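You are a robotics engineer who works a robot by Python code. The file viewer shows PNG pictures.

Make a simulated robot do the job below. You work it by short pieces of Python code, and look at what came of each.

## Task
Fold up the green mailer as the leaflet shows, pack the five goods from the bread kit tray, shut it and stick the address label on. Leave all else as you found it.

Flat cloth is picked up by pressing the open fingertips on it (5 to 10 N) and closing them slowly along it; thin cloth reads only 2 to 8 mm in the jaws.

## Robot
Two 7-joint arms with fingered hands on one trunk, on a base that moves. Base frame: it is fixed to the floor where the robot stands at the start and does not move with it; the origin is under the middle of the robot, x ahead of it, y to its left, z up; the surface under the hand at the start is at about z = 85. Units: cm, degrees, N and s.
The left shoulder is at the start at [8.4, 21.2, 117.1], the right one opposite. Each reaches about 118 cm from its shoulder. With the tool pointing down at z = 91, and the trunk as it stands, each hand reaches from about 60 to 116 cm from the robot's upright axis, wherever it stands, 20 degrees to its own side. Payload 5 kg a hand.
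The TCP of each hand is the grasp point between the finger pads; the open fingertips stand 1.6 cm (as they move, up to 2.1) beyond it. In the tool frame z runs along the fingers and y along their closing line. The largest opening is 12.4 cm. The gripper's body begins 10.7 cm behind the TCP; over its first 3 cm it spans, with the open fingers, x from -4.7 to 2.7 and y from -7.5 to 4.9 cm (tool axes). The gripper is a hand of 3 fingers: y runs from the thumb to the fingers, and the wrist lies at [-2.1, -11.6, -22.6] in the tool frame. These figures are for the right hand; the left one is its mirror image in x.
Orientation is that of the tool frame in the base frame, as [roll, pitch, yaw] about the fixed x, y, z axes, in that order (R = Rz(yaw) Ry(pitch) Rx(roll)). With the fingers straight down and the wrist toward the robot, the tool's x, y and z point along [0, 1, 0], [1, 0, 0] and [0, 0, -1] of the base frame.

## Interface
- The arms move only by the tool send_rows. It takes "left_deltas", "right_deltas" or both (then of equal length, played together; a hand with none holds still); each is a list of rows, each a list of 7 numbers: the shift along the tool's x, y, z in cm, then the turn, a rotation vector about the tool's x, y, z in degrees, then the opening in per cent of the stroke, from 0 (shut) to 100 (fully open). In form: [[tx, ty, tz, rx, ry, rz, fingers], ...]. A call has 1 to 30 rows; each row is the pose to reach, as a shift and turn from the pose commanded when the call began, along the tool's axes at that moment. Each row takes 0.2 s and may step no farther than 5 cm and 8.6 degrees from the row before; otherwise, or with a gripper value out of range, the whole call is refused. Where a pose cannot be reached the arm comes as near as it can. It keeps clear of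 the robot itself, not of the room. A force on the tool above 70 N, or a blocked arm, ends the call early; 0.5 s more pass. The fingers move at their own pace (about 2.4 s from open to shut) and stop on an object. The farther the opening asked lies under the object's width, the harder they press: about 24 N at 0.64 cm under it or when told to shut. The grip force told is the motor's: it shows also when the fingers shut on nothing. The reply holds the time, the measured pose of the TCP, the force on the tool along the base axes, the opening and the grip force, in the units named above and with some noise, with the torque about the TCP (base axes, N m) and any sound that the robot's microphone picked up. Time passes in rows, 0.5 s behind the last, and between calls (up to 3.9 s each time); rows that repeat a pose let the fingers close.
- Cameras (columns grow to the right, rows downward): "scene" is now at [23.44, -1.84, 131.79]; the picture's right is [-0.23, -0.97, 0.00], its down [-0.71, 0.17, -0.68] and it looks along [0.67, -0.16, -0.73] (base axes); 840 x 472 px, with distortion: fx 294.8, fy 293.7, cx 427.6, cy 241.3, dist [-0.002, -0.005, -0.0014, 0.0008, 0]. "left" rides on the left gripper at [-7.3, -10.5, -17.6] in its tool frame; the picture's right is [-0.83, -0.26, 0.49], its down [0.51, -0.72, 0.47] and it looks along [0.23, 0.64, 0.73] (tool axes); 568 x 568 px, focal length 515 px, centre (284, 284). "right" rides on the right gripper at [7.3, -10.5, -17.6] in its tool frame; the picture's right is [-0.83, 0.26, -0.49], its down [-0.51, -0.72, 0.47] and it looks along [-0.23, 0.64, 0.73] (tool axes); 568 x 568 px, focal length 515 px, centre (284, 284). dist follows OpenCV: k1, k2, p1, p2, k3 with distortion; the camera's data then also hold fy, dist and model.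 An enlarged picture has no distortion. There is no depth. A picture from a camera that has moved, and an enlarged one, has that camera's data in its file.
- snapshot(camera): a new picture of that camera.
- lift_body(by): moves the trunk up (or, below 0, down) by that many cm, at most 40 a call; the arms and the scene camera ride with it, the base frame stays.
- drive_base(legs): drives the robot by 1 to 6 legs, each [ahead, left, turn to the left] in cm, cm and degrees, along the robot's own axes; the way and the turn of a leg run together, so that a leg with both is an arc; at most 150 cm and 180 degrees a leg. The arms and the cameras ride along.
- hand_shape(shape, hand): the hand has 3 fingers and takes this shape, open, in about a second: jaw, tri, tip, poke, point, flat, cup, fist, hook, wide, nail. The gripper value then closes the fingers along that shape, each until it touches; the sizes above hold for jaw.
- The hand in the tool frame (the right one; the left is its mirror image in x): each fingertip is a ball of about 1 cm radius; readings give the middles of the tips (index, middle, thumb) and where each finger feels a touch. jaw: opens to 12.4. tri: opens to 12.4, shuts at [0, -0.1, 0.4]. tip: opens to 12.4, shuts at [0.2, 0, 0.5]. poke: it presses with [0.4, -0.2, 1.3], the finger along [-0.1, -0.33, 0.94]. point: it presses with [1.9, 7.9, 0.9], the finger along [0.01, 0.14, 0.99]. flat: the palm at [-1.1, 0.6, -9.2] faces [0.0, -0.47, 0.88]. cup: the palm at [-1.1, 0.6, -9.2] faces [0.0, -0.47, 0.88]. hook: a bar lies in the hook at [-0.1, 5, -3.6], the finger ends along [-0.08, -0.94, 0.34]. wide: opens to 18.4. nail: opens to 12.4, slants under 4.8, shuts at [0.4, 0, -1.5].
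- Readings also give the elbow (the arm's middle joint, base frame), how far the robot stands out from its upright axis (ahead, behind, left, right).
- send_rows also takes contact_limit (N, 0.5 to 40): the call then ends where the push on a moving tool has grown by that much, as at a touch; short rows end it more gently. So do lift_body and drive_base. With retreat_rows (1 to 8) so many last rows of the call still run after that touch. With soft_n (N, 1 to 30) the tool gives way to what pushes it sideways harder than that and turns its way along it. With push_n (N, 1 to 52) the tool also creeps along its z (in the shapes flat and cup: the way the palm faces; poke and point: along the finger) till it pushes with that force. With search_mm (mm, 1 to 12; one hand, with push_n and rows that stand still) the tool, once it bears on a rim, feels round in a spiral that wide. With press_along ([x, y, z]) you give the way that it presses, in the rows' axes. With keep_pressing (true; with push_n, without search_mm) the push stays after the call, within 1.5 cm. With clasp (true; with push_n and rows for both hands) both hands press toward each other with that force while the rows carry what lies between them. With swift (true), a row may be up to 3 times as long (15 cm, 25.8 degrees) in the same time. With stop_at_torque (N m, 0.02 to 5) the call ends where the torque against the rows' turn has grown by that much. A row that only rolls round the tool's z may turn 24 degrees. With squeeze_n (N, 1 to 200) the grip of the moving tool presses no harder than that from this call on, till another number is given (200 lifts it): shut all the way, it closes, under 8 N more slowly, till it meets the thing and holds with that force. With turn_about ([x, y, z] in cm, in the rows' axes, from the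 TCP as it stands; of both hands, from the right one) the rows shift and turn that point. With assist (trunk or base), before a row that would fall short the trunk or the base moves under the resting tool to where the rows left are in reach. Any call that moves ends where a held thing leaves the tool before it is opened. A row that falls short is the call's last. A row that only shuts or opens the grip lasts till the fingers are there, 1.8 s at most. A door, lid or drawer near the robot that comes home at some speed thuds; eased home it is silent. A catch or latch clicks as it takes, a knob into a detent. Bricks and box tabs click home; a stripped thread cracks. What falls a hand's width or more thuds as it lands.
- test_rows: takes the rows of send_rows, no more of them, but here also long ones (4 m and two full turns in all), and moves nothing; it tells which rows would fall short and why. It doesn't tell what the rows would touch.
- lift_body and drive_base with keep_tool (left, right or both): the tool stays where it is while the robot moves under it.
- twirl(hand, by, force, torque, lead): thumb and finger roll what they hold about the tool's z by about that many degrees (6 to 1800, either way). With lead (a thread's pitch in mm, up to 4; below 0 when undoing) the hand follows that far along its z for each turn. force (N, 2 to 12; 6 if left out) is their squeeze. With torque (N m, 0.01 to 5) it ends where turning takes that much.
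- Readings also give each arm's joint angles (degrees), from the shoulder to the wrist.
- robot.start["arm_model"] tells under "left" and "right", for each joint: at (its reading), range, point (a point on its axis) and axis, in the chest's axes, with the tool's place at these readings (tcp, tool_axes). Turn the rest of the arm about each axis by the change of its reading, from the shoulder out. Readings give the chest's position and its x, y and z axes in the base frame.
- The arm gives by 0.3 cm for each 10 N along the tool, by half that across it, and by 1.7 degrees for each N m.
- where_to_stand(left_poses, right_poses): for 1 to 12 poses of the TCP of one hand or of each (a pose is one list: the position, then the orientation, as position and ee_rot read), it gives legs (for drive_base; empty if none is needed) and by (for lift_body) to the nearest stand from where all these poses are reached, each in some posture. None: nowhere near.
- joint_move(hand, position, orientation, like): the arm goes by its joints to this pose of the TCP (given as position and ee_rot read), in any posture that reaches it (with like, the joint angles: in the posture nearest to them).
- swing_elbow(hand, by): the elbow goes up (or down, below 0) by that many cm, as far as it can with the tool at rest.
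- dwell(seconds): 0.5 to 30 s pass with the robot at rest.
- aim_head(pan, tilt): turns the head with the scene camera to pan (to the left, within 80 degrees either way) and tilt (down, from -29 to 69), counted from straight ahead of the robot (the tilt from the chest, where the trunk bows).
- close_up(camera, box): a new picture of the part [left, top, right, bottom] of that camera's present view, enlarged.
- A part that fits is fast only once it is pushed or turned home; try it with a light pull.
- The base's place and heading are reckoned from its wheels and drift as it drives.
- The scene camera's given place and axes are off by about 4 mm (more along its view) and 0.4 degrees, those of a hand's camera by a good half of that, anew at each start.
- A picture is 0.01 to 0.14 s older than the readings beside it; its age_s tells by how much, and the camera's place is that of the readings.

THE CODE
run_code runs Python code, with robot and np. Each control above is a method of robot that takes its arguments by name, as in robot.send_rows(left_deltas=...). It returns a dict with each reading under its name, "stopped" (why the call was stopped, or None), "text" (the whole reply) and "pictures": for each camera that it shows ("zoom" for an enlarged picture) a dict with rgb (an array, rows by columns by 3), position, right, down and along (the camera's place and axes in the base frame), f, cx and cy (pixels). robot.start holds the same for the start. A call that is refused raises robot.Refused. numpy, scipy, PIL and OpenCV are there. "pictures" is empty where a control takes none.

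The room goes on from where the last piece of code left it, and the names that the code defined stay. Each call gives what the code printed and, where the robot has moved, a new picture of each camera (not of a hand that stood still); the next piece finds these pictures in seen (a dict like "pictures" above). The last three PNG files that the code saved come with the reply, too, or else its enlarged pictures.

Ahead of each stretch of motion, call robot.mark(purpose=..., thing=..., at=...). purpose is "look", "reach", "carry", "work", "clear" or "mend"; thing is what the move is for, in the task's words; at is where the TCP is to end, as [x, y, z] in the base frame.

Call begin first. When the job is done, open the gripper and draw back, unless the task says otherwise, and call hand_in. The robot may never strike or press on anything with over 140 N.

Request:
begin()

```text
The code runs in /workdir/runs/start0.
clock: 0.0
left_position: [77.13, 22.52, 103.69]
left_ee_rot: [180.0, 0.0, 90.0]
left_wrist_force: [-0.3, 0.6, -0.3]
left_torque: [0.03, -0.01, 0.0]
left_width: 12.38
left_gripper_force: 0.0
left_shape: jaw
left_fingertips: [[-0.84, 7.12, 0.39], [1.61, 7.07, 0.5], [0.03, -7.2, 0.19]]
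left_joint angles: [86.3, 36.5, -28.0, 111.4, 41.9, -106.2, 36.2]
left_elbow: [42.21, 48.32, 96.4]
right_position: [63.21, -28.18, 109.16]
right_ee_rot: [-180.0, 0.0, 90.1]
right_wrist_force: [0.6, 0.0, 0.2]
right_torque: [0.01, 0.01, 0.0]
right_width: 12.35
right_gripper_force: 0.1
right_shape: jaw
right_fingertips: [[0.97, 7.06, 0.38], [-1.52, 7.2, 0.5], [0.0, -7.22, 0.22]]
right_joint angles: [91.3, 59.2, -31.2, 128.4, -115.8, 103.2, -130.4]
right_elbow: [32.47, -61.07, 106.4]
trunk travel left (down, up): [-36.4, 19.9]
robot x, y, heading: [0.22, -0.04, 0.4]
stands out: [86.6, 28.1, 57.7, 70.8]
chest position: [6.72, -0.01, 118.01]
chest axes: [[0.8498, 0.0, -0.5272], [0.0, 1.0, 0.0], [0.5272, 0.0, 0.8498]]
head pan, tilt: [-13.2, 46.8]
at 0 s; pictures: scene, right, left
```

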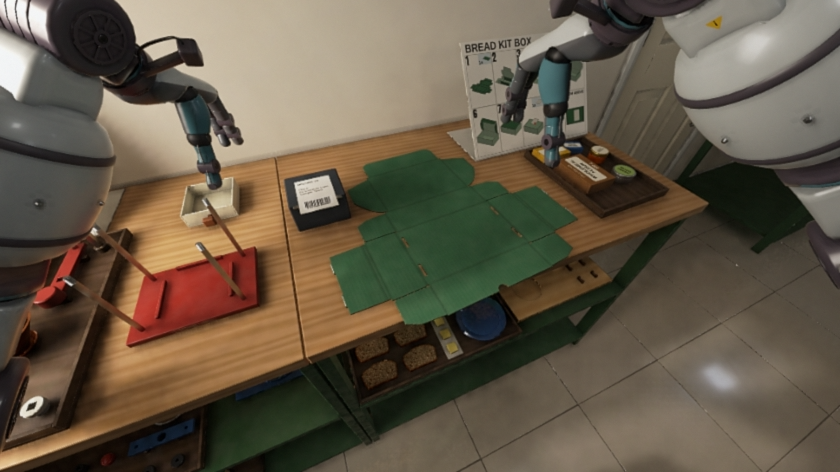

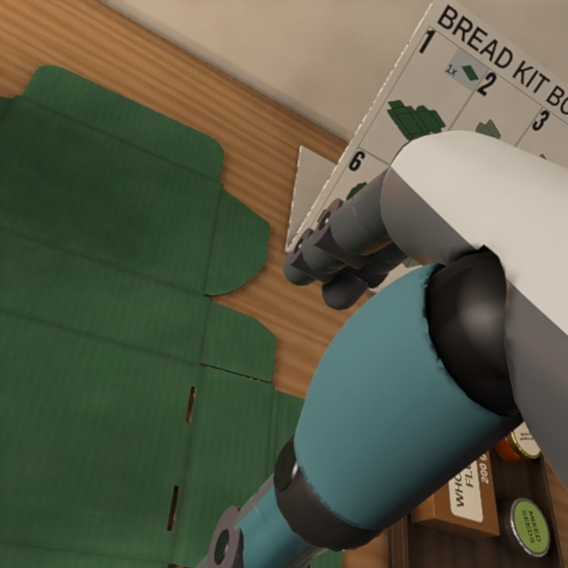

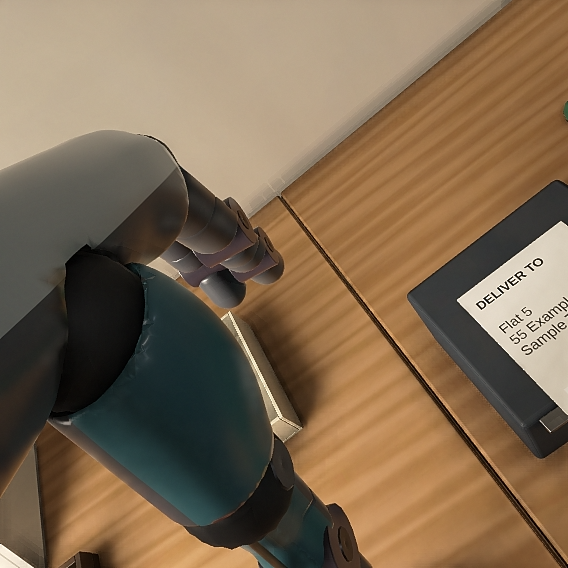

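```python
print(robot.start.keys())
for k,v in robot.start['pictures'].items():
    print(k,{a:(b if a!='rgb' else b.shape) for a,b in v.items()})
print(robot.start['arm_model'])
a=robot.close_up(camera='scene',box=[450,20,610,170])
b=robot.close_up(camera='scene',box=[320,130,600,340])
c=robot.close_up(camera='scene',box=[520,120,680,230])
print(a['pictures']['zoom']['rgb'].shape, a['text'])
```

```text
dict_keys(['stopped', 'text', 'clock', 'left_position', 'left_ee_rot', 'left_wrist_force', 'left_torque', 'left_width', 'left_gripper_force', 'left_shape', 'left_fingertips', 'left_joint angles', 'left_elbow', 'right_position', 'right_ee_rot', 'right_wrist_force', 'right_torque', 'right_width', 'right_gripper_force', 'right_shape', 'right_fingertips', 'right_joint angles', 'right_elbow', 'trunk travel left (down, up)', 'robot x, y, heading', 'stands out', 'chest position', 'chest axes', 'head pan, tilt', 'pictures', 'arm_model'])
scene {'position': array([ 23.44,  -1.84, 131.79]), 'right': array([-0.229 , -0.9734,  0.    ]), 'down': array([-0.7095,  0.1669, -0.6847]), 'along': array([ 0.6665, -0.1568, -0.7288]), 'f': 294.8, 'cx': 427.6, 'cy': 241.3, 'fy': 293.7, 'dist': array([-0.002 , -0.005 , -0.0014,  0.0008,  0.    ]), 'model': 'radial', 'age_s': 0.025, 'rgb': (472, 840, 3)}
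right {'position': array([ 52.83, -20.89, 126.54]), 'right': array([ 0.261 , -0.8302,  0.4927]), 'down': array([-0.7226, -0.5065, -0.4705]), 'along': array([ 0.6401, -0.2331, -0.7321]), 'f': 514.7, 'cx': 284.0, 'cy': 284.0, 'age_s': 0.027, 'rgb': (568, 568, 3)}
left {'position': array([ 66.67,  15.18, 121.32]), 'right': array([-0.2601, -0.8297, -0.4939]), 'down': array([-0.7213,  0.507 , -0.4719]), 'along': array([ 0.6419,  0.2335, -0.7303]), 'f': 514.7, 'cx': 284.0, 'cy': 284.0, 'age_s': 0.037, 'rgb': (568, 568, 3)}
{'left': {'at': [86.3, 36.49, -28.01, 111.35, 41.91, -106.16, 36.22], 'range': [[-66.0, 170.0], [-23.0, 147.0], [-147.0, 147.0], [2.0, 144.0], [-164.0, 164.0], [-115.0, 115.0], [-172.0, 172.0]], 'point': [[2.0, 12.79, 0.0], [2.0, 21.17, 0.0], [13.51, 29.71, -0.74], [41.59, 48.27, 0.62], [45.0, 41.73, 13.2], [45.61, 24.67, 37.91], [50.74, 24.68, 35.92]], 'axis': [[0.0, -1.0, 0.0], [0.0644, 0.0, 0.9979], [-0.8023, -0.5947, 0.0518], [0.4937, -0.7098, -0.5024], [-0.0204, 0.5681, -0.8227], [-0.2133, -0.8064, -0.5516], [-0.9325, -0.0004, 0.3612]], 'slides': [False, False, False, False, False, False, False], 'tcp': [67.34, 22.55, 24.85], 'tool_axes': [[-0.0002, 1.0, 0.0007], [0.8497, -0.0002, 0.5273], [0.5273, 0.0007, -0.8497]]}, 'right': {'at': [91.3, 59.19, -31.17, 128.38, -115.77, 103.2, -130.45], 'range': [[-66.0, 170.0], [-23.0, 147.0], [-147.0, 147.0], [2.0, 144.0], [-164.0, 164.0], [-115.0, 115.0], [-172.0, 172.0]], 'point': [[2.0, -12.8, 0.0], [2.0, -21.17, 0.0], [9.35, -33.5, 0.17], [28.02, -61.31, 3.66], [30.63, -52.67, 15.11], [31.09, -30.41, 35.27], [36.21, -30.42, 33.29]], 'axis': [[0.0, -1.0, 0.0], [0.0227, 0.0, -0.9997], [0.5121, -0.8589, 0.0116], [-0.7465, -0.4382, 0.5007], [0.0153, 0.741, 0.6713], [-0.2746, 0.6487, -0.7098], [0.9326, -0.0003, -0.361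]], 'slides': [False, False, False, False, False, False, False], 'tcp': [52.82, -28.29, 22.22], 'tool_axes': [[0.0003, 1.0, -0.0002], [0.8495, -0.0001, 0.5275], [0.5275, -0.0003, -0.8495]]}}
(475, 840, 3) 3.14 times; it has an f, cx and cy of its own
at 0 s; pictures: 002_zoom.png, 003_zoom.png, 004_zoom.png
```

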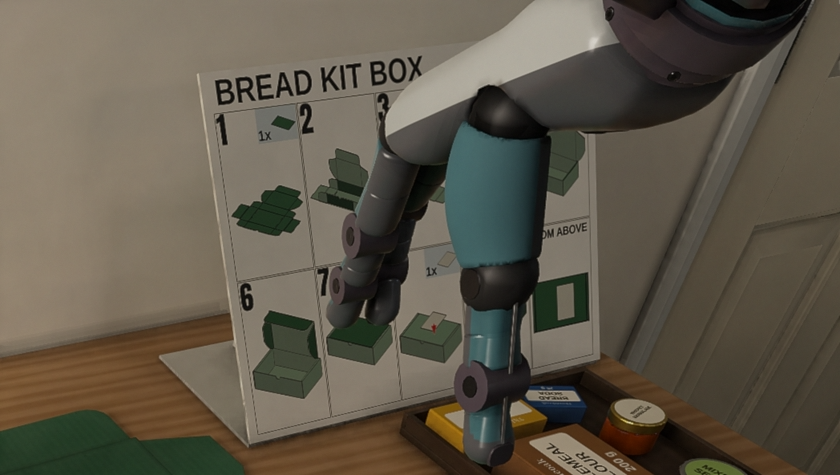

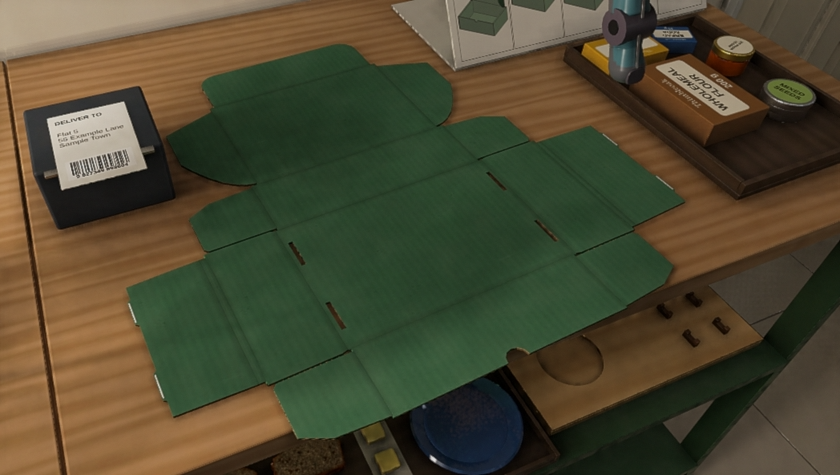

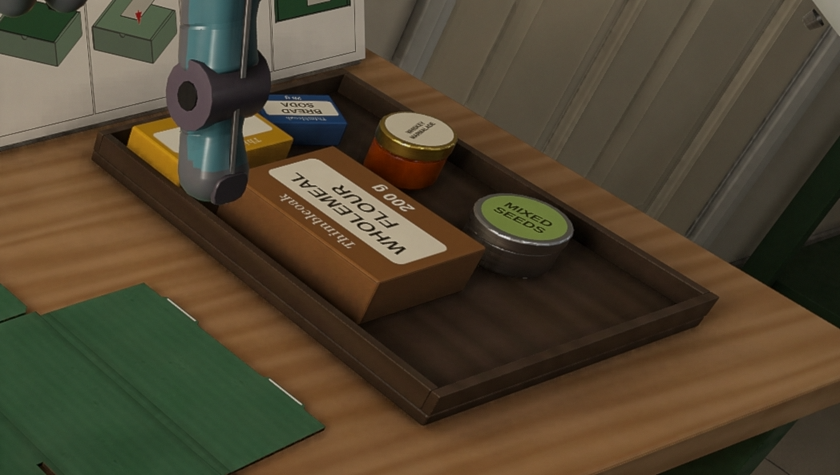

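```python
import cv2
from PIL import Image
from scipy.spatial.transform import Rotation as Rot
def ray(p,u,v):
    if 'dist' in p and p['dist'] is not None:
        K=np.array([[p['f'],0,p['cx']],[0,p.get('fy',p['f']),p['cy']],[0,0,1]])
        x,y=cv2.undistortPoints(np.array([[[u,v]]],float),K,np.array(p['dist']))[0,0]
    else:
        x=(u-p['cx'])/p['f']; y=(v-p['cy'])/p.get('fy',p['f'])
    d=p['right']*x+p['down']*y+p['along']
    return d/np.linalg.norm(d)
def onz(p,u,v,z):
    d=ray(p,u,v); return p['position']+d*(z-p['position'][2])/d[2]
def proj(p,X):
    d=np.array(X,float)-p['position']
    c=np.array([d@p['right'],d@p['down'],d@p['along']])
    if 'dist' in p and p['dist'] is not None:
        K=np.array([[p['f'],0,p['cx']],[0,p.get('fy',p['f']),p['cy']],[0,0,1]])
        return cv2.projectPoints(c[None],np.zeros(3),np.zeros(3),K,np.array(p['dist']))[0][0,0]
    return np.array([p['cx']+p['f']*c[0]/c[2],p['cy']+p.get('fy',p['f'])*c[1]/c[2]])
def tri(*obs):
    A=np.zeros((3,3));b=np.zeros(3)
    for p,u,v in obs:
        d=ray(p,u,v);M=np.eye(3)-np.outer(d,d);A+=M;b+=M@p['position']
    X=np.linalg.solve(A,b)
    return X,[np.linalg.norm(np.cross(X-p['position'],ray(p,u,v))) for p,u,v in obs]
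def zoom(cam,box):
    return robot.close_up(camera=cam,box=box)['pictures']['zoom']
Zb=b['pictures']['zoom']; Zc=c['pictures']['zoom']
z1=zoom('scene',[455,35,595,114])
z2=zoom('scene',[455,85,595,164])
z3=zoom('right',[368,0,568,200])
```

```text
at 0 s; pictures: 005_zoom.png, 006_zoom.png, 007_zoom.png
```

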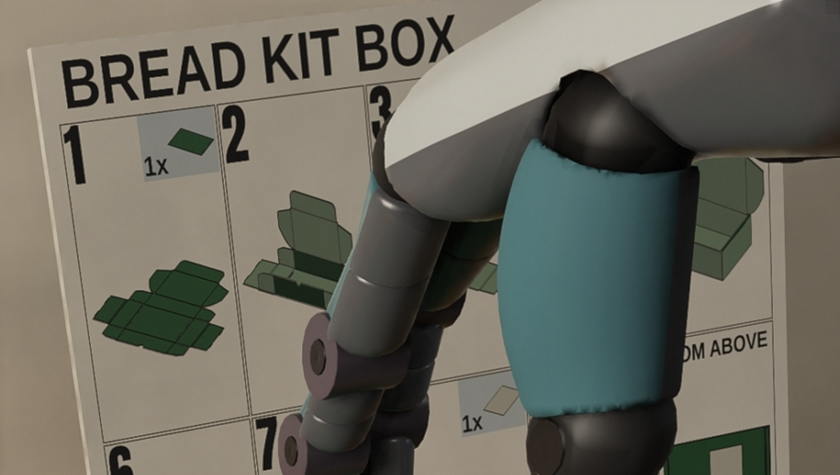

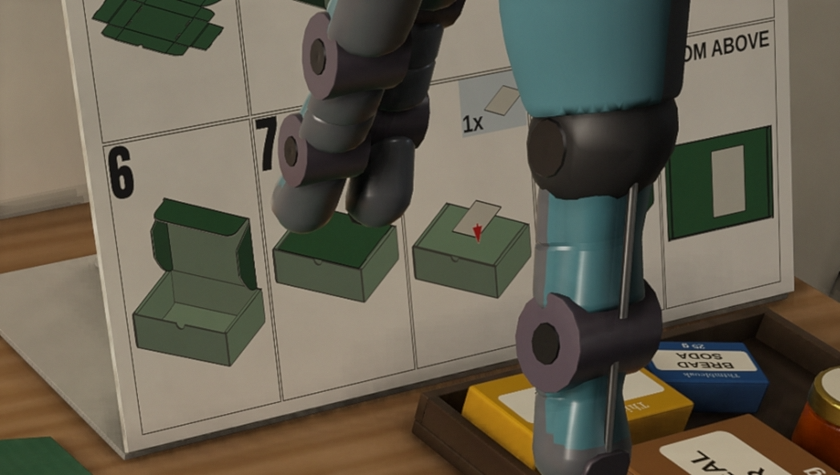

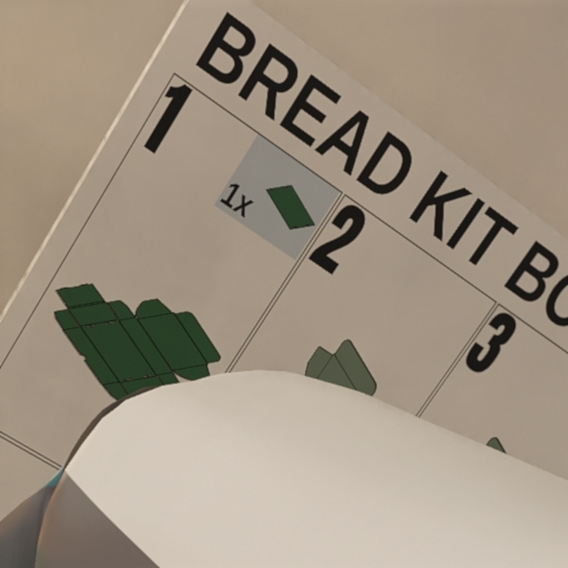

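```python
q1=zoom('scene',[325,215,465,330])
q2=zoom('scene',[450,170,590,290])
q3=zoom('scene',[340,140,490,225])
```

```text
at 0 s; pictures: 008_zoom.png, 009_zoom.png, 010_zoom.png
```

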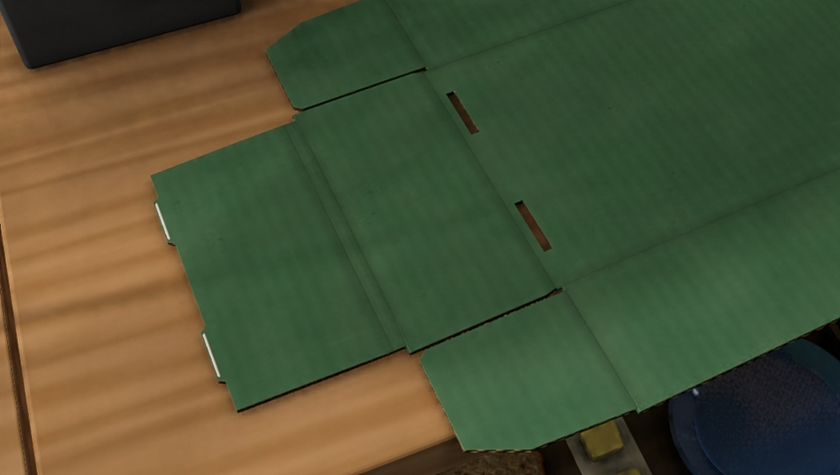

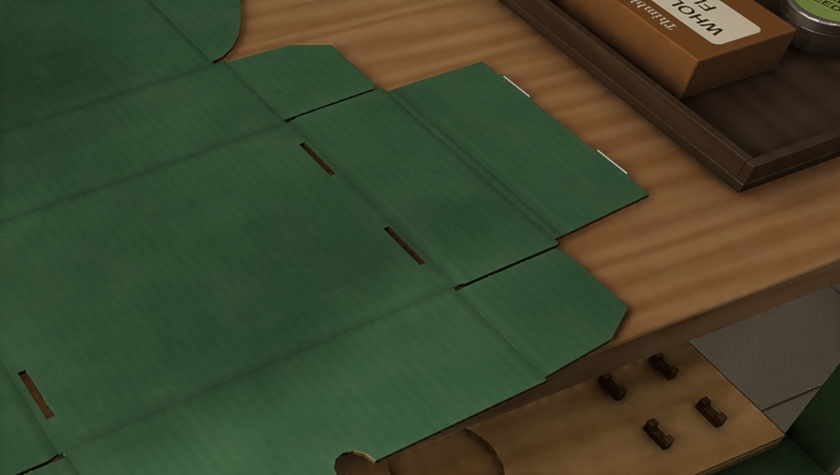

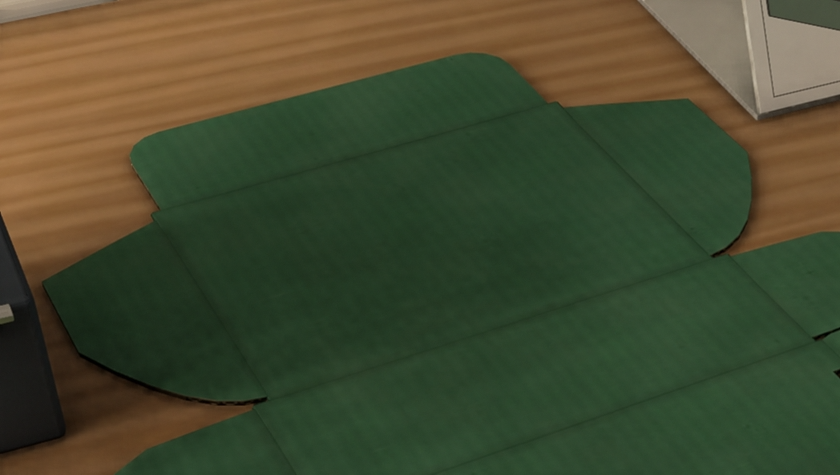

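```python
q4=zoom('right',[0,284,330,568])
q5=zoom('right',[0,40,330,370])
q6=zoom('scene',[270,160,380,240])
```

```text
at 0 s; pictures: 011_zoom.png, 012_zoom.png, 013_zoom.png
```

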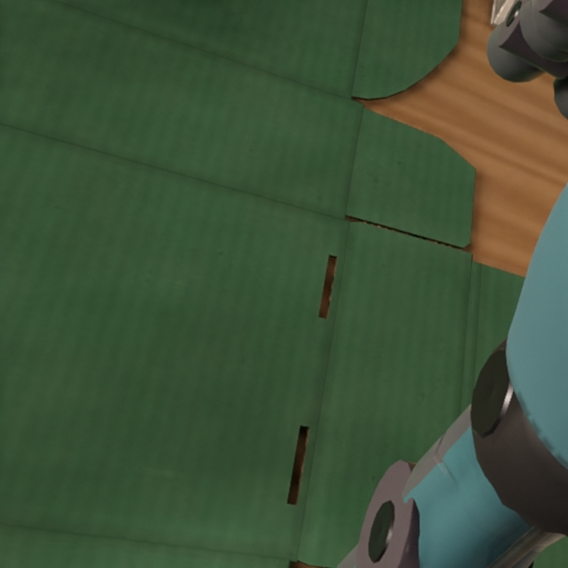

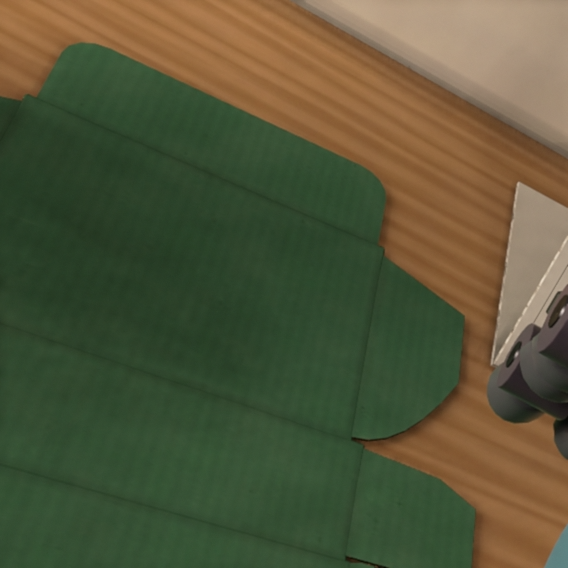

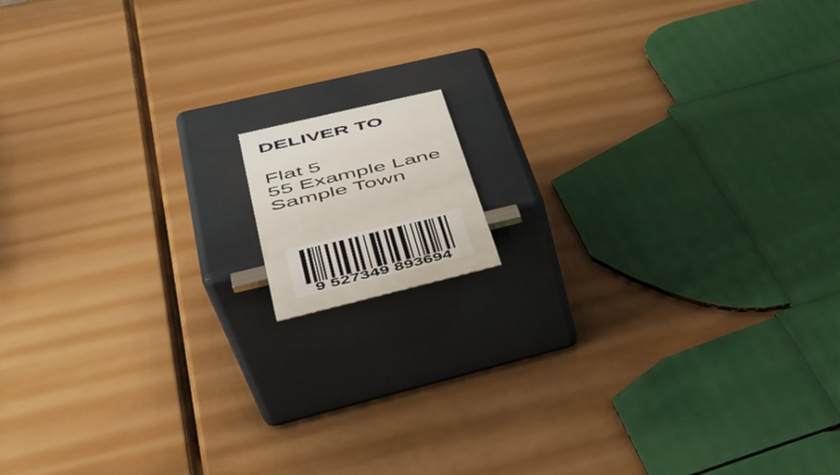

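```python
np.set_printoptions(precision=2,suppress=True,linewidth=150)
print('slot BR far', tri((q2,302,144),(q4,333,256)))
print('slot BR near', tri((q2,332,174),(q4,323,317)))
print('slot FR far', tri((q2,388,228),(q4,304,426)))
print('slot FR near', tri((q2,422,263),(q4,292,504)))
print('corner BR', tri((q2,286,121),(q4,347,216)))
print('lid corner R', tri((q3,557,102),(q5,384,249)))
print('lid corner L', tri((q3,152,214),(q5,27,95)))
print('dust R', tri((q3,688,99),(q5,464,317)))
Z=85.3
def P(name,p,u,v,z=None):
    X=onz(p,u,v,Z if z is None else z); print(name,X); return X
for n,u,v in [('BL',426,70),('FL',560,290),('Lwall far',294,116),('Lwall near',411,351),('Linner far0',289,124),('Linner near0',398,349),('Linner far',151,176),('Linner near',238,410),('tab1',156,203),('tab1',170,240),('tab2',204,333),('tab2',219,376),('FLear root',637,411),('FLear a',540,447),('FLear b',463,449),('FLear c',421,360),('BLear a',300,110),('BLear b',267,52),('BLear c',302,23),('slot',451,93),('slot',476,132),('slot',519,202),('slot',548,250)]: P(n,q1,u,v)
for n,u,v in [('BR',286,121),('FR',456,289),('Rwall far',385,90),('Rwall near',558,243),('Rinner far',483,63),('Rinner near',648,195),('FRear root',546,380),('FRear a',612,338),('FRear b',628,308),('notch',376,461),('BRear',374,89),('BRear',333,45),('BRear',288,45),('backtop R',226,62)]: P(n,q2,u,v)
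for n,u,v in [('backtop L',254,405),('lid L0',268,398),('lid R0',713,256),('lid L1',152,214),('lid R1',557,102),('dustL',43,285),('dustL',80,354),('dustR',688,99),('dustR',748,152),('tuckL',160,210),('tuckR',546,102),('tuck tipL',160,131),('tuck tipR',460,54)]: P(n,q3,u,v)
```

```text
slot BR far (array([ 72.96, -29.09,  85.96]), [np.float64(0.20912744582056247), np.float64(0.20912744582057435)])
slot BR near (array([ 69.89, -29.79,  86.03]), [np.float64(0.24197003186854577), np.float64(0.24197003186855665)])
slot FR far (array([ 64.94, -31.03,  86.04]), [np.float64(0.14667473768782735), np.float64(0.14667473768783884)])
slot FR near (array([ 61.87, -31.73,  86.1 ]), [np.float64(0.2336099404537821), np.float64(0.2336099404537859)])
corner BR (array([ 75.33, -28.94,  85.91]), [np.float64(0.1886710743189371), np.float64(0.1886710743189499)])
lid corner R (array([ 96.68, -22.87,  85.84]), [np.float64(0.27676499316397835), np.float64(0.27676499316396147)])
lid corner L (array([91.66, -1.34, 85.65]), [np.float64(0.2722535452671212), np.float64(0.272253545267116)])
dust R (array([ 95.11, -29.54,  86.04]), [np.float64(0.2961976556959182), np.float64(0.2961976556959357)])
BL [70.34 -5.71 85.3 ]
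FL [54.67 -9.46 85.3 ]
Lwall far [68.54  1.57 85.3 ]
Lwall near [53.02 -2.27 85.3 ]
Linner far0 [68.03  1.87 85.3 ]
Linner near0 [53.25 -1.72 85.3 ]
Linner far [66.05  8.9  85.3 ]
Linner near [51.82  5.37 85.3 ]
tab1 [64.22  8.67 85.3 ]
tab1 [61.75  8.04 85.3 ]
tab2 [56.07  6.65 85.3 ]
tab2 [53.69  6.09 85.3 ]
FLear root [ 47.87 -11.22  85.3 ]
FLear a [47.19 -6.82 85.3 ]
FLear b [47.84 -3.67 85.3 ]
FLear c [52.46 -2.63 85.3 ]
BLear a [68.9   1.23 85.3 ]
BLear b [73.74  2.61 85.3 ]
BLear c [75.66  0.52 85.3 ]
slot [68.31 -6.73 85.3 ]
slot [65.24 -7.51 85.3 ]
slot [60.2  -8.71 85.3 ]
slot [57.03 -9.44 85.3 ]
BR [ 76.15 -29.16  85.3 ]
FR [ 60.39 -32.97  85.3 ]
Rwall far [ 77.67 -36.57  85.3 ]
Rwall near [ 62.34 -40.24  85.3 ]
Rinner far [ 78.89 -44.16  85.3 ]
Rinner near [ 64.76 -47.49  85.3 ]
FRear root [ 53.54 -34.54  85.3 ]
FRear a [ 55.29 -39.34  85.3 ]
FRear b [ 56.99 -41.34  85.3 ]
notch [ 50.93 -24.08  85.3 ]
BRear [ 77.93 -35.92  85.3 ]
BRear [ 83.09 -35.21  85.3 ]
BRear [ 83.79 -32.23  85.3 ]
backtop R [ 82.92 -27.5   85.3 ]
backtop L [77.45 -4.15 85.3 ]
lid L0 [77.77 -4.8  85.3 ]
lid R0 [ 83.08 -26.69  85.3 ]
lid L1 [92.59 -1.18 85.3 ]
lid R1 [ 97.92 -22.99  85.3 ]
dustL [88.06  4.25 85.3 ]
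dustL [82.61  2.89 85.3 ]
dustR [ 96.62 -29.83  85.3 ]
dustR [ 91.09 -31.25  85.3 ]
tuckL [92.83 -1.59 85.3 ]
tuckR [ 98.06 -22.42  85.3 ]
tuck tipL [99.92 -2.26 85.3 ]
tuck tipR [103.91 -19.06  85.3 ]
at 0 s; pictures: none, as the robot has not moved
```

```python
S0=robot.start['pictures']['scene']
for n,p,u,v in [('edgeL',q1,330,474),('edgeL2',q1,455,438),('edgeR',q2,620,330),('edgeR2',q2,839,258),('corner',S0,708,203),('seam',S0,307,360),('back',S0,277,157),('back',S0,465,121)]: P(n,p,u,v,85.0)
print('tray'); 
for n,u,v in [('t',92,160),('t',426,422),('t',703,322)]: P(n,Zc,u,v,85.0)
print('printer')
for n,u,v in [('t',270,425),('t',576,345)]: P(n,q6,u,v,85.0)
print('leaflet')
for n,u,v in [('t',127,458),('t',795,293)]: P(n,z2,u,v,85.0)
import inspect
print([m for m in dir(robot) if not m.startswith('_')])
for m in ['send_rows','test_rows','joint_move','hand_shape','drive_base','where_to_stand','mark']:
    try: print(m,inspect.signature(getattr(robot,m)))
    except Exception as e: print(m,e)
h1=zoom('scene',[490,0,650,180])
h2=zoom('scene',[90,20,270,200])
```

```text
edgeL [48.15  1.87 85.  ]
edgeL2 [48.57 -3.44 85.  ]
edgeR [ 55.9  -40.31  85.  ]
edgeR2 [ 57.88 -55.28  85.  ]
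corner [ 62.91 -82.81  85.  ]
seam [45.41 12.6  85.  ]
back [110.21  23.96  85.  ]
back [120.17 -38.16  85.  ]
tray
t [ 93.28 -47.69  85.  ]
t [ 64.16 -53.49  85.  ]
t [ 68.17 -75.1   85.  ]
printer
t [75.7  15.45 85.  ]
t [77.6   3.86 85.  ]
leaflet
t [ 94.33 -33.06  85.  ]
t [101.83 -74.81  85.  ]
['Refused', 'start']
send_rows (**given)
test_rows (**given)
joint_move (**given)
hand_shape (**given)
drive_base (**given)
where_to_stand (**given)
mark (**given)
at 0 s; pictures: 014_zoom.png, 015_zoom.png
```

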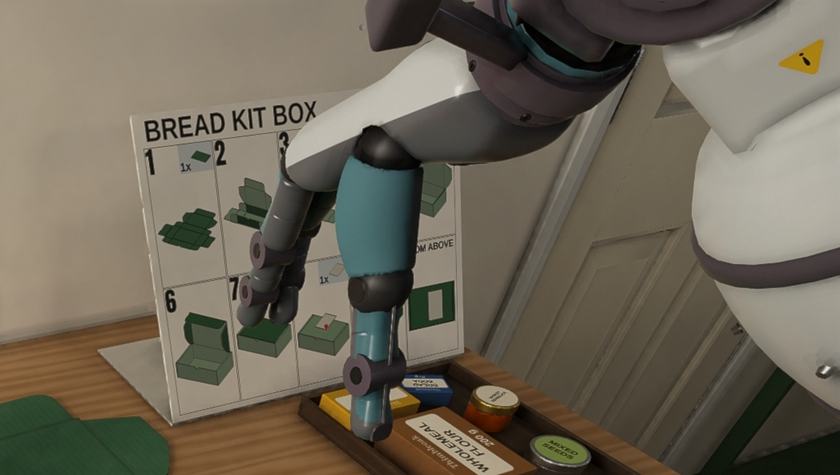

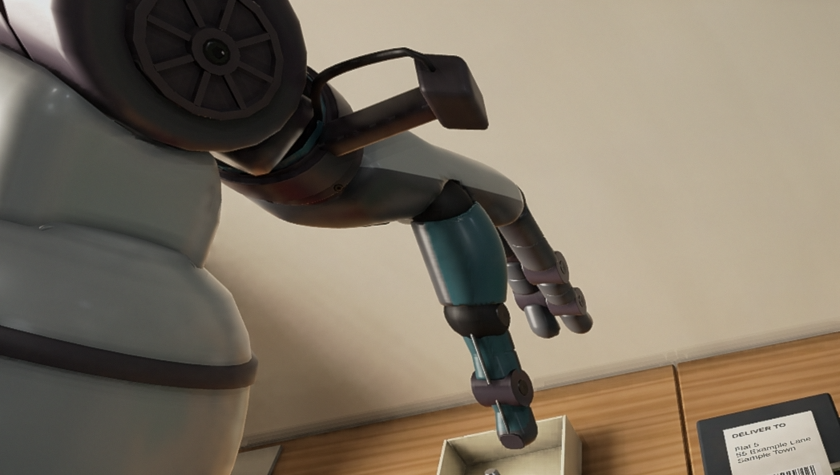

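```python
AM=robot.start['arm_model']
def rotv(a,deg): return Rot.from_rotvec(np.array(a,float)/np.linalg.norm(a)*np.radians(deg)).as_matrix()
def fk_chest(h,q):
    m=AM[h]; R=np.eye(3); t=np.zeros(3); pts=[];axs=[]
    for i in range(7):
        p=np.array(m['point'][i]); a=np.array(m['axis'][i]); a=a/np.linalg.norm(a)
        pts.append(R@p+t); axs.append(R@a)
        th=np.radians(q[i]-m['at'][i]); K=np.array([[0,-a[2],a[1]],[a[2],0,-a[0]],[-a[1],a[0],0]])
        Ri=np.eye(3)+np.sin(th)*K+(1-np.cos(th))*K@K
        t=R@(p-Ri@p)+t; R=R@Ri
    return R@np.array(m['tcp'])+t, R@np.array(m['tool_axes']).T, np.array(pts), np.array(axs)
def fk(h,q,ch):
    cp,cR=ch; p,R,pts,axs=fk_chest(h,q)
    return cp+cR@p, cR@R, cp+pts@cR.T, axs@cR.T
def chest(r): return np.array(r['chest position']), np.array(r['chest axes']).T
def ik(h,p,R,q0,ch,elbow_z=None,it=80):
    q=np.array(q0,float); rg=np.array(AM[h]['range'])
    for k in range(it):
        pp,RR,pts,axs=fk(h,q,ch)
        e=np.r_[p-pp, 20*Rot.from_matrix(R@RR.T).as_rotvec()]
        J=np.array([np.r_[np.cross(axs[i],pp-pts[i]),20*axs[i]] for i in range(7)]).T
        if elbow_z is not None:
            e=np.r_[e,0.05*(elbow_z-pts[3][2])]
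            J=np.vstack([J,[0.05*np.cross(axs[i],pts[3]-pts[i])[2] if i<3 else 0 for i in range(7)]])
        dq=np.degrees(J.T@np.linalg.solve(J@J.T+0.3*np.eye(len(e)),e))
        s=np.abs(dq).max()
        if s>15: dq*=15/s
        q=np.clip(q+dq,rg[:,0]+2,rg[:,1]-2)
        if s<0.01: break
    pp,RR,pts,axs=fk(h,q,ch)
    return q,np.linalg.norm(p-pp),np.degrees(np.linalg.norm(Rot.from_matrix(R@RR.T).as_rotvec())),pts
ST=robot.start
for h in ['left','right']:
    p,R,pts,axs=fk(h,ST[h+'_joint angles'],chest(ST)); print(p,pts)
r=robot.test_rows(left_deltas=[[-20,0,10,0,0,-40,0]])
print(r)
for n,u,v in [('stool',199,245),('stool',205,200),('stool',97,229),('stool',66,281)]:
    for z in (95,100): P(n,S0,u,v,z)
for n,u,v in [('stoolfoot',240,295),('stoolfoot',243,254),('stoolfoot',153,278),('stoolfoot',139,327)]: P(n,S0,u,v,86.5)
L0=robot.start['pictures']['left']
print(tri((q6,238,134),(L0,458,299)), tri((q6,177,116),(L0,409,295)),tri((q6,482,49),(L0,558,181)))
```

```text
[ 77.02  22.55 103.64] [[  8.42  12.78 116.96]
 [  8.42  21.16 116.96]
 [ 17.81  29.7  110.26]
 [ 42.39  48.27  96.61]
 [ 51.91  41.72 105.51]
 [ 65.43  24.66 126.2 ]
 [ 68.74  24.67 121.8 ]]
[ 63.32 -28.3  109.03] [[  8.42 -12.81 116.96]
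 [  8.42 -21.18 116.96]
 [ 14.75 -33.51 113.23]
 [ 32.46 -61.32 106.35]
 [ 40.71 -52.68 114.7 ]
 [ 51.73 -30.41 131.57]
 [ 55.04 -30.42 127.19]]
{'stopped': None, 'text': 'every row is in reach\nleft fingertips at the last pose, as now bent (base frame): [[83.1, 6.4, 93.3], [81.4, 8.3, 93.2], [71.5, -2.1, 93.5]]', 'every row is in reach': '', 'left fingertips at the last pose, as now bent (base frame)': [[83.1, 6.4, 93.3], [81.4, 8.3, 93.2], [71.5, -2.1, 93.5]], 'pictures': {}}
stool [65.08 28.27 95.  ]
stool [ 59.42  24.18 100.  ]
stool [78.08 30.61 95.  ]
stool [ 70.66  26.2  100.  ]
stool [73.59 47.65 95.  ]
stool [ 66.78  40.93 100.  ]
stool [61.52 46.51 95.  ]
stool [ 56.35  39.94 100.  ]
stoolfoot [59.58 24.43 86.5 ]
stoolfoot [69.94 25.73 86.5 ]
stoolfoot [67.37 41.39 86.5 ]
stoolfoot [56.64 39.78 86.5 ]
(array([82.99, 14.36, 93.23]), [np.float64(0.19629844598282045), np.float64(0.1962984459828286)]) (array([85.09, 16.78, 93.  ]), [np.float64(0.21892012649443912), np.float64(0.21892012649442344)]) (array([87.  ,  5.5 , 93.02]), [np.float64(0.07769924626513479), np.float64(0.07769924626513916)])
at 0 s; pictures: scene
```

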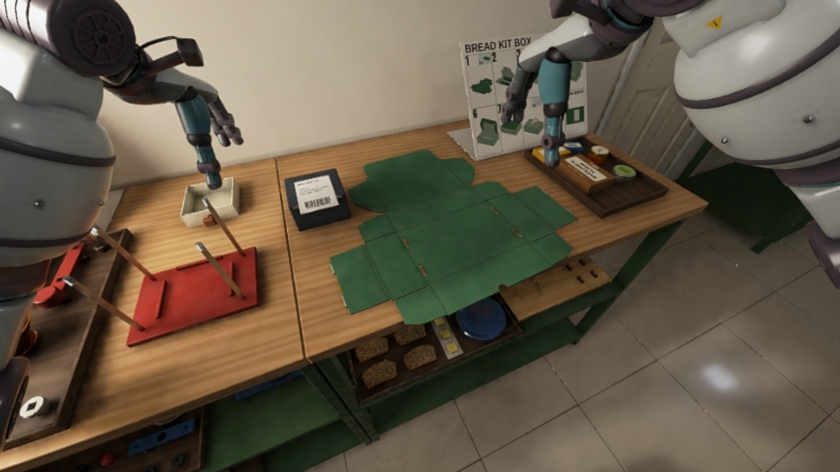

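```python
def ori(z,y):
    z=np.array(z,float);z/=np.linalg.norm(z);y=np.array(y,float);y=y-z*(y@z);y/=np.linalg.norm(y)
    return np.array([np.cross(y,z),y,z]).T
def O(az,pitch,roll=0):
    # az: heading the hand points to (0 ahead, +left); pitch: 0 level, 90 down; roll about tool z
    a=np.radians(az);p=np.radians(pitch)
    f=np.array([np.cos(a),np.sin(a),0]);u=np.array([0,0,1.])
    return ori(f*np.cos(p)-u*np.sin(p), f*np.sin(p)+u*np.cos(p))@rotv([0,0,1],roll)
rng=np.random.default_rng(0)
def sols(h,p,R,ch,n=25):
    out=[];rg=np.array(AM[h]['range'])
    for k in range(n):
        q0=np.array(AM[h]['at'])+rng.normal(0,35,7)*[1,1,1,.5,2,1,2]
        q,e,a,pts=ik(h,p,R,np.clip(q0,rg[:,0]+5,rg[:,1]-5),ch,elbow_z=rng.uniform(90,150),it=40)
        q,e,a,pts=ik(h,p,R,q,ch,it=15)
        if e<0.1 and a<0.5: out.append((q,pts[3]))
    return out
ch0=(np.array([6.5,0,118.0]),chest(ST)[1])
keys={'Rpinch0':('right',[-12,0,0],O(0,15)),'Rpinch55':('right',[-3.5,0,16],O(0,70)),'Rfold':('right',[-7,0,3],O(0,125)),
'Lback0':('left',[21,3,1.7],O(-60,90)),'Lback1':('left',[12,3,1.7],O(-60,90)),'Lear':('left',[9.5,17,3.5],O(-70,55)),'Lplow':('left',[-7,22,-2],O(0,25)),'Lroll':('left',[0,11.5,3],O(-90,90)),'Rhold':('right',[0,-4,1.7],O(90,90))}
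for D in (68,76):
  print('D',D)
  for k,(h,p,R) in keys.items():
    s=sols(h,np.array(p)+[D,0,85.3],R,ch0,14)
    s.sort(key=lambda t:t[1][2])
    print(k,len(s))
    for q,e in ([s[0],s[len(s)//2],s[-1]] if s else []): print('    ',np.round(q),np.round(e))
```

```text
D 68
Rpinch0 0
Rpinch55 10
     [ 106.   33.  -71.  135. -153.  106.  -99.] [ 49. -45. 106.]
     [ 134.   35. -100.  135. -141.   92.  -78.] [ 49. -46. 125.]
     [ 168.   19. -134.  135. -134.   67.  -51.] [ 42. -35. 148.]
Rfold 9
     [ 118.   33.  -90.  109.  -95.   88. -104.] [ 50. -44. 114.]
     [ 146.   25. -125.  109.  -77.   61. -106.] [ 50. -39. 134.]
     [ 160.   12. -144.  109.  -58.   43. -115.] [ 47. -29. 144.]
Lback0 10
     [ 90.  20. -41.  75.  64. -78. -25.] [49. 35. 95.]
     [118.  30. -92.  75. 100. -50. -21.] [ 51.  42. 114.]
     [ 144.   18. -142.   75.  162.  -27.  -51.] [ 52.  34. 132.]
Lback1 9
     [ 83.  25. -40.  93.  63. -82. -16.] [45. 39. 91.]
     [110.  38. -82.  93.  85. -54.  -7.] [ 47.  48. 109.]
     [ 143.   29. -132.   93.  123.  -24.  -19.] [ 49.  42. 131.]
Lear 8
     [ 79.  54. -49.  94. 125. -46. -63.] [32. 58. 98.]
     [112.  60. -96.  94. 162. -33. -88.] [ 35.  61. 112.]
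     [ 137.  -19.  133.   94.  -59. -110. -143.] [ 53.   8. 127.]
Lplow 5
     [ 37.  60. -52. 132. -70. -64. 105.] [13. 61. 91.]
     [  97.   62. -121.  132.  -61.  -92.  117.] [ 30.  62. 105.]
     [ 116.   52. -145.  132.  -54. -105.  126.] [ 39.  58. 111.]
Lroll 10
     [ 78.  36. -35. 104.  85. -91. -40.] [39. 48. 91.]
     [ 126.   50. -103.  104.  117.  -52.  -48.] [ 41.  56. 119.]
     [ 155.   36. -145.  104.  159.  -34.  -78.] [ 43.  48. 136.]
Rhold 1
     [  79.   30.  -39.  104. -100.   90.  144.] [ 41. -43.  90.]
     [  79.   30.  -39.  104. -100.   90.  144.] [ 41. -43.  90.]
     [  79.   30.  -39.  104. -100.   90.  144.] [ 41. -43.  90.]
D 76
Rpinch0 0
Rpinch55 12
     [  94.   28.  -57.  124. -160.  102. -116.] [ 48. -41.  98.]
     [ 129.   35.  -96.  124. -143.   86.  -87.] [ 49. -46. 122.]
     [ 157.   26. -126.  124. -135.   68.  -66.] [ 46. -40. 140.]
Rfold 5
     [ 109.   28.  -77.   96. -103.   97. -115.] [ 51. -41. 108.]
     [ 140.   24. -120.   96.  -76.   67. -115.] [ 51. -38. 129.]
     [ 156.   10. -145.   96.  -50.   46. -127.] [ 49. -27. 141.]
Lback0 10
     [ 91.  -4.  -3.  53.  30. -90. -49.] [51. 18. 96.]
     [ 135.   13. -137.   53.  162.  -39.  -55.] [ 55.  30. 125.]
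     [ 135.   13. -137.   53.  162.  -39.  -55.] [ 55.  30. 125.]
Lback1 12
     [ 83.  12. -26.  77.  52. -88. -30.] [47. 29. 90.]
     [ 124.   31. -102.   77.  107.  -44.  -21.] [ 51.  43. 118.]
     [ 145.   18. -143.   77.  162.  -26.  -51.] [ 52.  34. 132.]
Lear 11
     [ 79.  40. -37.  79. 114. -59. -62.] [38. 50. 93.]
     [111.  51. -93.  79. 162. -40. -88.] [ 40.  56. 110.]
     [ 140.   40. -145.   79.   39.   45.   55.] [ 45.  50. 126.]
Lplow 9
     [ 49.  57. -56. 124. -64. -61. 105.] [18. 60. 90.]
     [ 107.   57. -125.  124.  -53.  -89.  123.] [ 35.  60. 108.]
     [ 122.   48. -145.  124.  -46. -100.  132.] [ 42.  55. 114.]
Lroll 8
     [ 97.  40. -60.  90.  98. -77. -48.] [ 44.  50. 102.]
     [ 128.   43. -106.   90.  126.  -54.  -58.] [ 45.  51. 120.]
     [ 149.   32. -141.   90.  162.  -41.  -81.] [ 47.  45. 133.]
Rhold 3
     [ 95.  33. -59.  89. -88.  77. 137.] [ 46. -45. 100.]
     [111.  38. -83.  89. -73.  62. 135.] [ 48. -48. 110.]
     [ 129.   36. -110.   89.  -54.   48.  126.] [ 49. -47. 121.]
at 0 s; pictures: none, as the robot has not moved
```

```python
def swivel_solutions(h,p,R,ch,n=12):
    s=sols(h,p,R,ch,n); s.sort(key=lambda t:t[1][2]); return s
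for D in (76,84):
  for az in (0,25,50):
    for pit in (10,25,40):
        s=swivel_solutions('right',np.array([D-12,0,85.3]),O(az,pit),ch0,10)
        print(D,az,pit,len(s), *[f"{np.round(q).astype(int)} {np.round(e).astype(int)}" for q,e in ([s[0],s[-1]] if s else [])])
```

```text
76 0 10 0
76 0 25 0
76 0 40 1 [ 114   28 -123  131  160  109  -66] [ 51 -41 109] [ 114   28 -123  131  160  109  -66] [ 51 -41 109]
76 25 10 0
76 25 25 0
76 25 40 0
76 50 10 1 [ 117   39 -141  112  -87  -81  154] [ 47 -49 111] [ 117   39 -141  112  -87  -81  154] [ 47 -49 111]
76 50 25 3 [  43   43  -39  120 -162   -5 -157] [ 18 -52  82] [ 90  56 -97 120  91  37 -34] [ 33 -59 101]
76 50 40 5 [  43   39  -31  125 -129   22  170] [ 18 -50  80] [  55   49  -48  125 -162   13 -148] [ 23 -56  87]
84 0 10 0
84 0 25 1 [ 105   30 -117  118  140  101  -69] [ 49 -42 103] [ 105   30 -117  118  140  101  -69] [ 49 -42 103]
84 0 40 0
84 25 10 1 [ 112   33 -132  110  114   91  -45] [ 49 -45 107] [ 112   33 -132  110  114   91  -45] [ 49 -45 107]
84 25 25 0
84 25 40 0
84 50 10 0
84 50 25 1 [  57   43  -49  110 -143  -10 -170] [ 26 -52  85] [  57   43  -49  110 -143  -10 -170] [ 26 -52  85]
84 50 40 3 [  68   48  -57  114 -162    8 -143] [ 30 -55  90] [  68   48  -57  114 -162    8 -142] [ 30 -55  90]
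at 0 s; pictures: none, as the robot has not moved
```

```python
Z0={}
for h in ['left','right']:
    p,R,pts,axs=fk_chest(h,np.zeros(7)); Z0[h]=(p,R,pts,axs); print(h,p,'\n',R,'\n',np.c_[pts,axs])
```

```text
left [  -2.31   19.03 -116.99] 
 [[-0.   0.8 -0.6]
 [ 1.   0.  -0. ]
 [ 0.  -0.6 -0.8]] 
 [[  2.    12.79   0.     0.    -1.     0.  ]
 [  2.    21.17   0.     1.     0.     0.  ]
 [  2.    21.18 -14.35  -0.    -0.     1.  ]
 [  5.6   21.17 -47.85   0.    -1.    -0.  ]
 [  2.01  21.17 -61.98  -0.    -0.     1.  ]
 [  2.02  21.17 -92.01   0.    -1.     0.  ]
 [  2.01  21.17 -97.52  -0.     0.     1.  ]]
right [  -2.34  -19.03 -116.98] 
 [[ 0.   0.8 -0.6]
 [ 1.  -0.   0. ]
 [-0.  -0.6 -0.8]] 
 [[  2.   -12.8    0.     0.    -1.     0.  ]
 [  2.   -21.17   0.    -1.     0.    -0.  ]
 [  2.   -21.17 -14.36  -0.     0.    -1.  ]
 [  5.59 -21.17 -47.84  -0.    -1.     0.  ]
 [  1.99 -21.17 -61.97  -0.    -0.    -1.  ]
 [  1.99 -21.18 -92.01  -0.    -1.     0.  ]
 [  1.99 -21.17 -97.5   -0.    -0.    -1.  ]]
at 0 s; pictures: none, as the robot has not moved
```

```python
import warnings; warnings.filterwarnings('ignore')
from scipy.optimize import brentq
def Ry(a): c,s=np.cos(a),np.sin(a); return np.array([[c,0,s],[0,1,0],[-s,0,c]])
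RG=np.array(AM['left']['range'])
def aik(h,p,R,ch,psis=np.arange(-90,91,5)):
    s=1 if h=='left' else -1
    cp,cR=ch; pc=cR.T@(np.array(p)-cp); Rc=cR.T@R
    p0,R0,pts,_=Z0[h]; Rt=Rc@R0.T
    W=pc+Rt@(pts[5]-p0); S=pts[1]; e0=pts[3]-S; f0=pts[5]-pts[3]
    d=np.linalg.norm(W-S); g=lambda q:np.linalg.norm(e0+Ry(-q)@f0)-d
    if g(0.16)<0 or g(2.6)>0: return []
    q4=brentq(g,0.16,2.6); w0=e0+Ry(-q4)@f0
    n0=w0/np.linalg.norm(w0); b0=e0-n0*(e0@n0); b0/=np.linalg.norm(b0)
    n=(W-S)/d; up=cR.T@np.array([0,0,1.]); up=up-n*(up@n); up/=np.linalg.norm(up); out=s*np.cross(up,n)
    res=[]
    for ps in psis:
        b=out*np.cos(np.radians(ps))+up*np.sin(np.radians(ps))
        R3=np.array([n,b,np.cross(n,b)]).T@np.array([n0,b0,np.cross(n0,b0)])
        a1,a2,a3=Rot.from_matrix(R3).as_euler('YXZ',degrees=True)
        b1,b2,b3=Rot.from_matrix((R3@Ry(-q4)).T@Rt).as_euler('ZYZ',degrees=True)
        w=lambda a:(a+180)%360-180
        for br,(c1,c2,c3) in enumerate([(b1,b2,b3),(w(b1+180),-b2,w(b3+180))]):
            q=np.array([-a1,s*a2,s*a3,np.degrees(q4),s*c1,-c2,s*c3])
            mg=np.minimum(q-RG[:,0],RG[:,1]-q).min()
            res.append((ps,br,mg,q,cp+cR@(S+R3@e0)))
    return res
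def rng_str(res,br):
    ok=[r for r in res if r[1]==br and r[2]>1]
    if not ok: return '   --   '
    ps=[r[0] for r in ok]; segs=[];a=ps[0];l=a
    for x in ps[1:]:
        if x-l>5: segs.append((a,l));a=x
        l=x
    segs.append((a,l)); return ','.join(f'{a}..{b}' for a,b in segs)
for h in ['left','right']:
    rr=aik(h,ST[h+'_position'],Rot.from_euler('xyz',ST[h+'_ee_rot'],degrees=True).as_matrix(),chest(ST),psis=[-60,-50,-40,-30])
    for r in rr: print(h,r[0],r[1],np.round(r[3]),np.round(r[4]))
for D in (76,84):
  for az in (0,25,50):
    for pit in (10,25,40,55,70,90,110,125):
        res=aik('right',[D-12,0,85.3],O(0,pit-10)@O(0,0).T@O(az,10),ch0)
        m=[r for r in res if r[0]==0]
        print(D,az,pit,rng_str(res,0),'|',rng_str(res,1),' ',*[np.round(r[3][3:]) for r in m])
```

```text
left -60 0 [  81.   26.  -17.  111.   31. -113.   26.] [44. 41. 91.]
left -60 1 [  81.   26.  -17.  111. -149.  113. -154.] [44. 41. 91.]
left -50 0 [  85.   34.  -25.  111.   39. -108.   33.] [43. 46. 95.]
left -50 1 [  85.   34.  -25.  111. -141.  108. -147.] [43. 46. 95.]
left -40 0 [  89.   40.  -34.  111.   46. -103.   40.] [42. 51. 99.]
left -40 1 [  89.   40.  -34.  111. -134.  103. -140.] [42. 51. 99.]
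left -30 0 [ 96.  47. -44. 111.  52. -96.  46.] [ 41.  54. 104.]
left -30 1 [  96.   47.  -44.  111. -128.   96. -134.] [ 41.  54. 104.]
right -60 0 [  79.   35.   -7.  128.   46. -126.   32.] [ 40. -48.  93.]
right -60 1 [  79.   35.   -7.  128. -134.  126. -148.] [ 40. -48.  93.]
right -50 0 [  81.   43.  -13.  128.   53. -119.   40.] [ 38. -53.  97.]
right -50 1 [  81.   43.  -13.  128. -127.  119. -140.] [ 38. -53.  97.]
right -40 0 [  85.   52.  -21.  128.   60. -111.   45.] [ 35. -58. 101.]
right -40 1 [  85.   52.  -21.  128. -120.  111. -135.] [ 35. -58. 101.]
right -30 0 [  92.   59.  -32.  128.   65. -103.   50.] [ 32. -61. 107.]
right -30 1 [  92.   59.  -32.  128. -115.  103. -130.] [ 32. -61. 107.]
76 0 10 -90..5 | -90..5   [ 118.  -66. -108.  103.] [118. 114. 108. -77.]
76 0 25 -90..10 | -90..10   [ 126.  -48. -107.  103.] [126. 132. 107. -77.]
76 0 40 -90..45 | -90..15   [ 131.  -28. -104.  103.] [131. 152. 104. -77.]
76 0 55 -90..50 | -90..-25,50..50   [133.  -6. -99. 102.] [133. 174.  99. -78.]
76 0 70 -90..55 | -90..-75,5..55   [132.  16. -94. 100.] [ 132. -164.   94.  -80.]
76 0 90 -90..55 | -45..55   [125.  43. -87.  93.] [ 125. -137.   87.  -87.]
76 0 110 -40..55 | -40..55   [114.  67. -84.  81.] [ 114. -113.   84.  -99.]
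76 0 125 -35..55 | -35..55   [104.  83. -86.  73.] [ 104.  -97.   86. -107.]
76 25 10 -90..-85,-75..35 | -90..35   [119. -81. -75. 122.] [119.  99.  75. -58.]
76 25 25 -90..35 | -90..-90,-75..35   [126. -62. -71. 119.] [126. 118.  71. -61.]
76 25 40 -90..35 | -60..35   [131. -41. -67. 115.] [131. 139.  67. -65.]
76 25 55 -90..40 | -5..40   [134. -18. -64. 112.] [134. 162.  64. -68.]
76 25 70 -90..40 |    --      [133.   6. -60. 107.] [ 133. -174.   60.  -73.]
76 25 90 -90..45 | -85..45   [127.  39. -57.  97.] [ 127. -141.   57.  -83.]
76 25 110 -80..45 | -80..45   [118.  69. -58.  85.] [ 118. -111.   58.  -95.]
76 25 125 -65..45 | -65..45   [109.  88. -63.  76.] [ 109.  -92.   63. -104.]
76 50 10 -90..-55,-40..-40,-20..40 | -90..40   [ 112. -108.  -51.  158.] [112.  72.  51. -22.]
76 50 25 -90..-50,-40..-40,-30..40 | -90..40   [118. -91. -42. 156.] [118.  89.  42. -24.]
76 50 40 -90..35 | -90..-60,-45..-45,-35..35   [122. -71. -35. 150.] [122. 109.  35. -30.]
76 50 55 -90..30 | -90..-90,-65..-40,-20..35   [125. -45. -29. 141.] [125. 135.  29. -39.]
76 50 70 -90..25 | -85..-20,5..35   [126. -14. -26. 126.] [126. 166.  26. -54.]
76 50 90 -90..25 | -90..10,30..35   [124.  32. -26. 103.] [ 124. -148.   26.  -77.]
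76 50 110 -90..40 | -90..30,40..40   [118.  71. -32.  84.] [ 118. -109.   32.  -96.]
76 50 125 -90..40 | -90..40   [113.  92. -39.  76.] [ 113.  -88.   39. -104.]
84 0 10 -90..20 | -90..20   [ 110.  -62. -100.  108.] [110. 118. 100. -72.]
84 0 25 -90..35 | -90..35   [118. -44. -97. 105.] [118. 136.  97. -75.]
84 0 40 -90..45 | -90..10   [122. -25. -93. 103.] [122. 155.  93. -77.]
84 0 55 -90..50 | -90..-40   [124.  -4. -89. 100.] [124. 176.  89. -80.]
84 0 70 -90..50 | -90..-85,0..50   [122.  18. -85.  95.] [ 122. -162.   85.  -85.]
84 0 90 -90..55 | -50..55   [114.  45. -81.  85.] [ 114. -135.   81.  -95.]
84 0 110 -50..55 | -50..55   [101.  69. -81.  73.] [ 101. -111.   81. -107.]
84 0 125 -40..55 | -40..55   [ 90.  84. -85.  63.] [  90.  -96.   85. -117.]
84 25 10 -90..-85,-70..40 | -90..40   [110. -79. -69. 128.] [110. 101.  69. -52.]
84 25 25 -90..40 | -90..-85,-70..40   [117. -59. -64. 123.] [117. 121.  64. -57.]
84 25 40 -90..40 | -50..40   [122. -38. -59. 118.] [122. 142.  59. -62.]
84 25 55 -90..40 | 25..40   [124. -14. -55. 111.] [124. 166.  55. -69.]
84 25 70 -90..40 | -55..-40   [123.  11. -53. 103.] [ 123. -169.   53.  -77.]
84 25 90 -90..45 | -85..45   [116.  45. -52.  89.] [ 116. -135.   52.  -91.]
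84 25 110 -90..45 | -90..45   [105.  75. -57.  75.] [ 105. -105.   57. -105.]
84 25 125 -70..50 | -70..50   [ 96.  93. -64.  67.] [  96.  -87.   64. -113.]
84 50 10 -90..-55,-35..-35,-10..40 | -90..40   [ 102. -109.  -50.  166.] [102.  71.  50. -14.]
84 50 25 -90..-50,-40..-35,-15..40 | -90..40   [108. -94. -40. 165.] [108.  86.  40. -15.]
84 50 40 -90..25 | -90..-50,-40..40   [112. -74. -31. 159.] [112. 106.  31. -21.]
84 50 55 -90..20 | -90..-90,-60..-30,-15..40   [115. -46. -23. 147.] [115. 134.  23. -33.]
84 50 70 -90..20,40..40 | -85..-15,5..40   [115.  -9. -19. 125.] [115. 171.  19. -55.]
84 50 90 -90..25,35..40 | -90..15,30..40   [112.  47. -22.  89.] [ 112. -133.   22.  -91.]
84 50 110 -90..40 | -90..40   [106.  84. -32.  71.] [ 106.  -96.   32. -109.]
84 50 125 -90..35 | -90..40   [100. 102. -41.  65.] [ 100.  -78.   41. -115.]
at 0 s; pictures: none, as the robot has not moved
```

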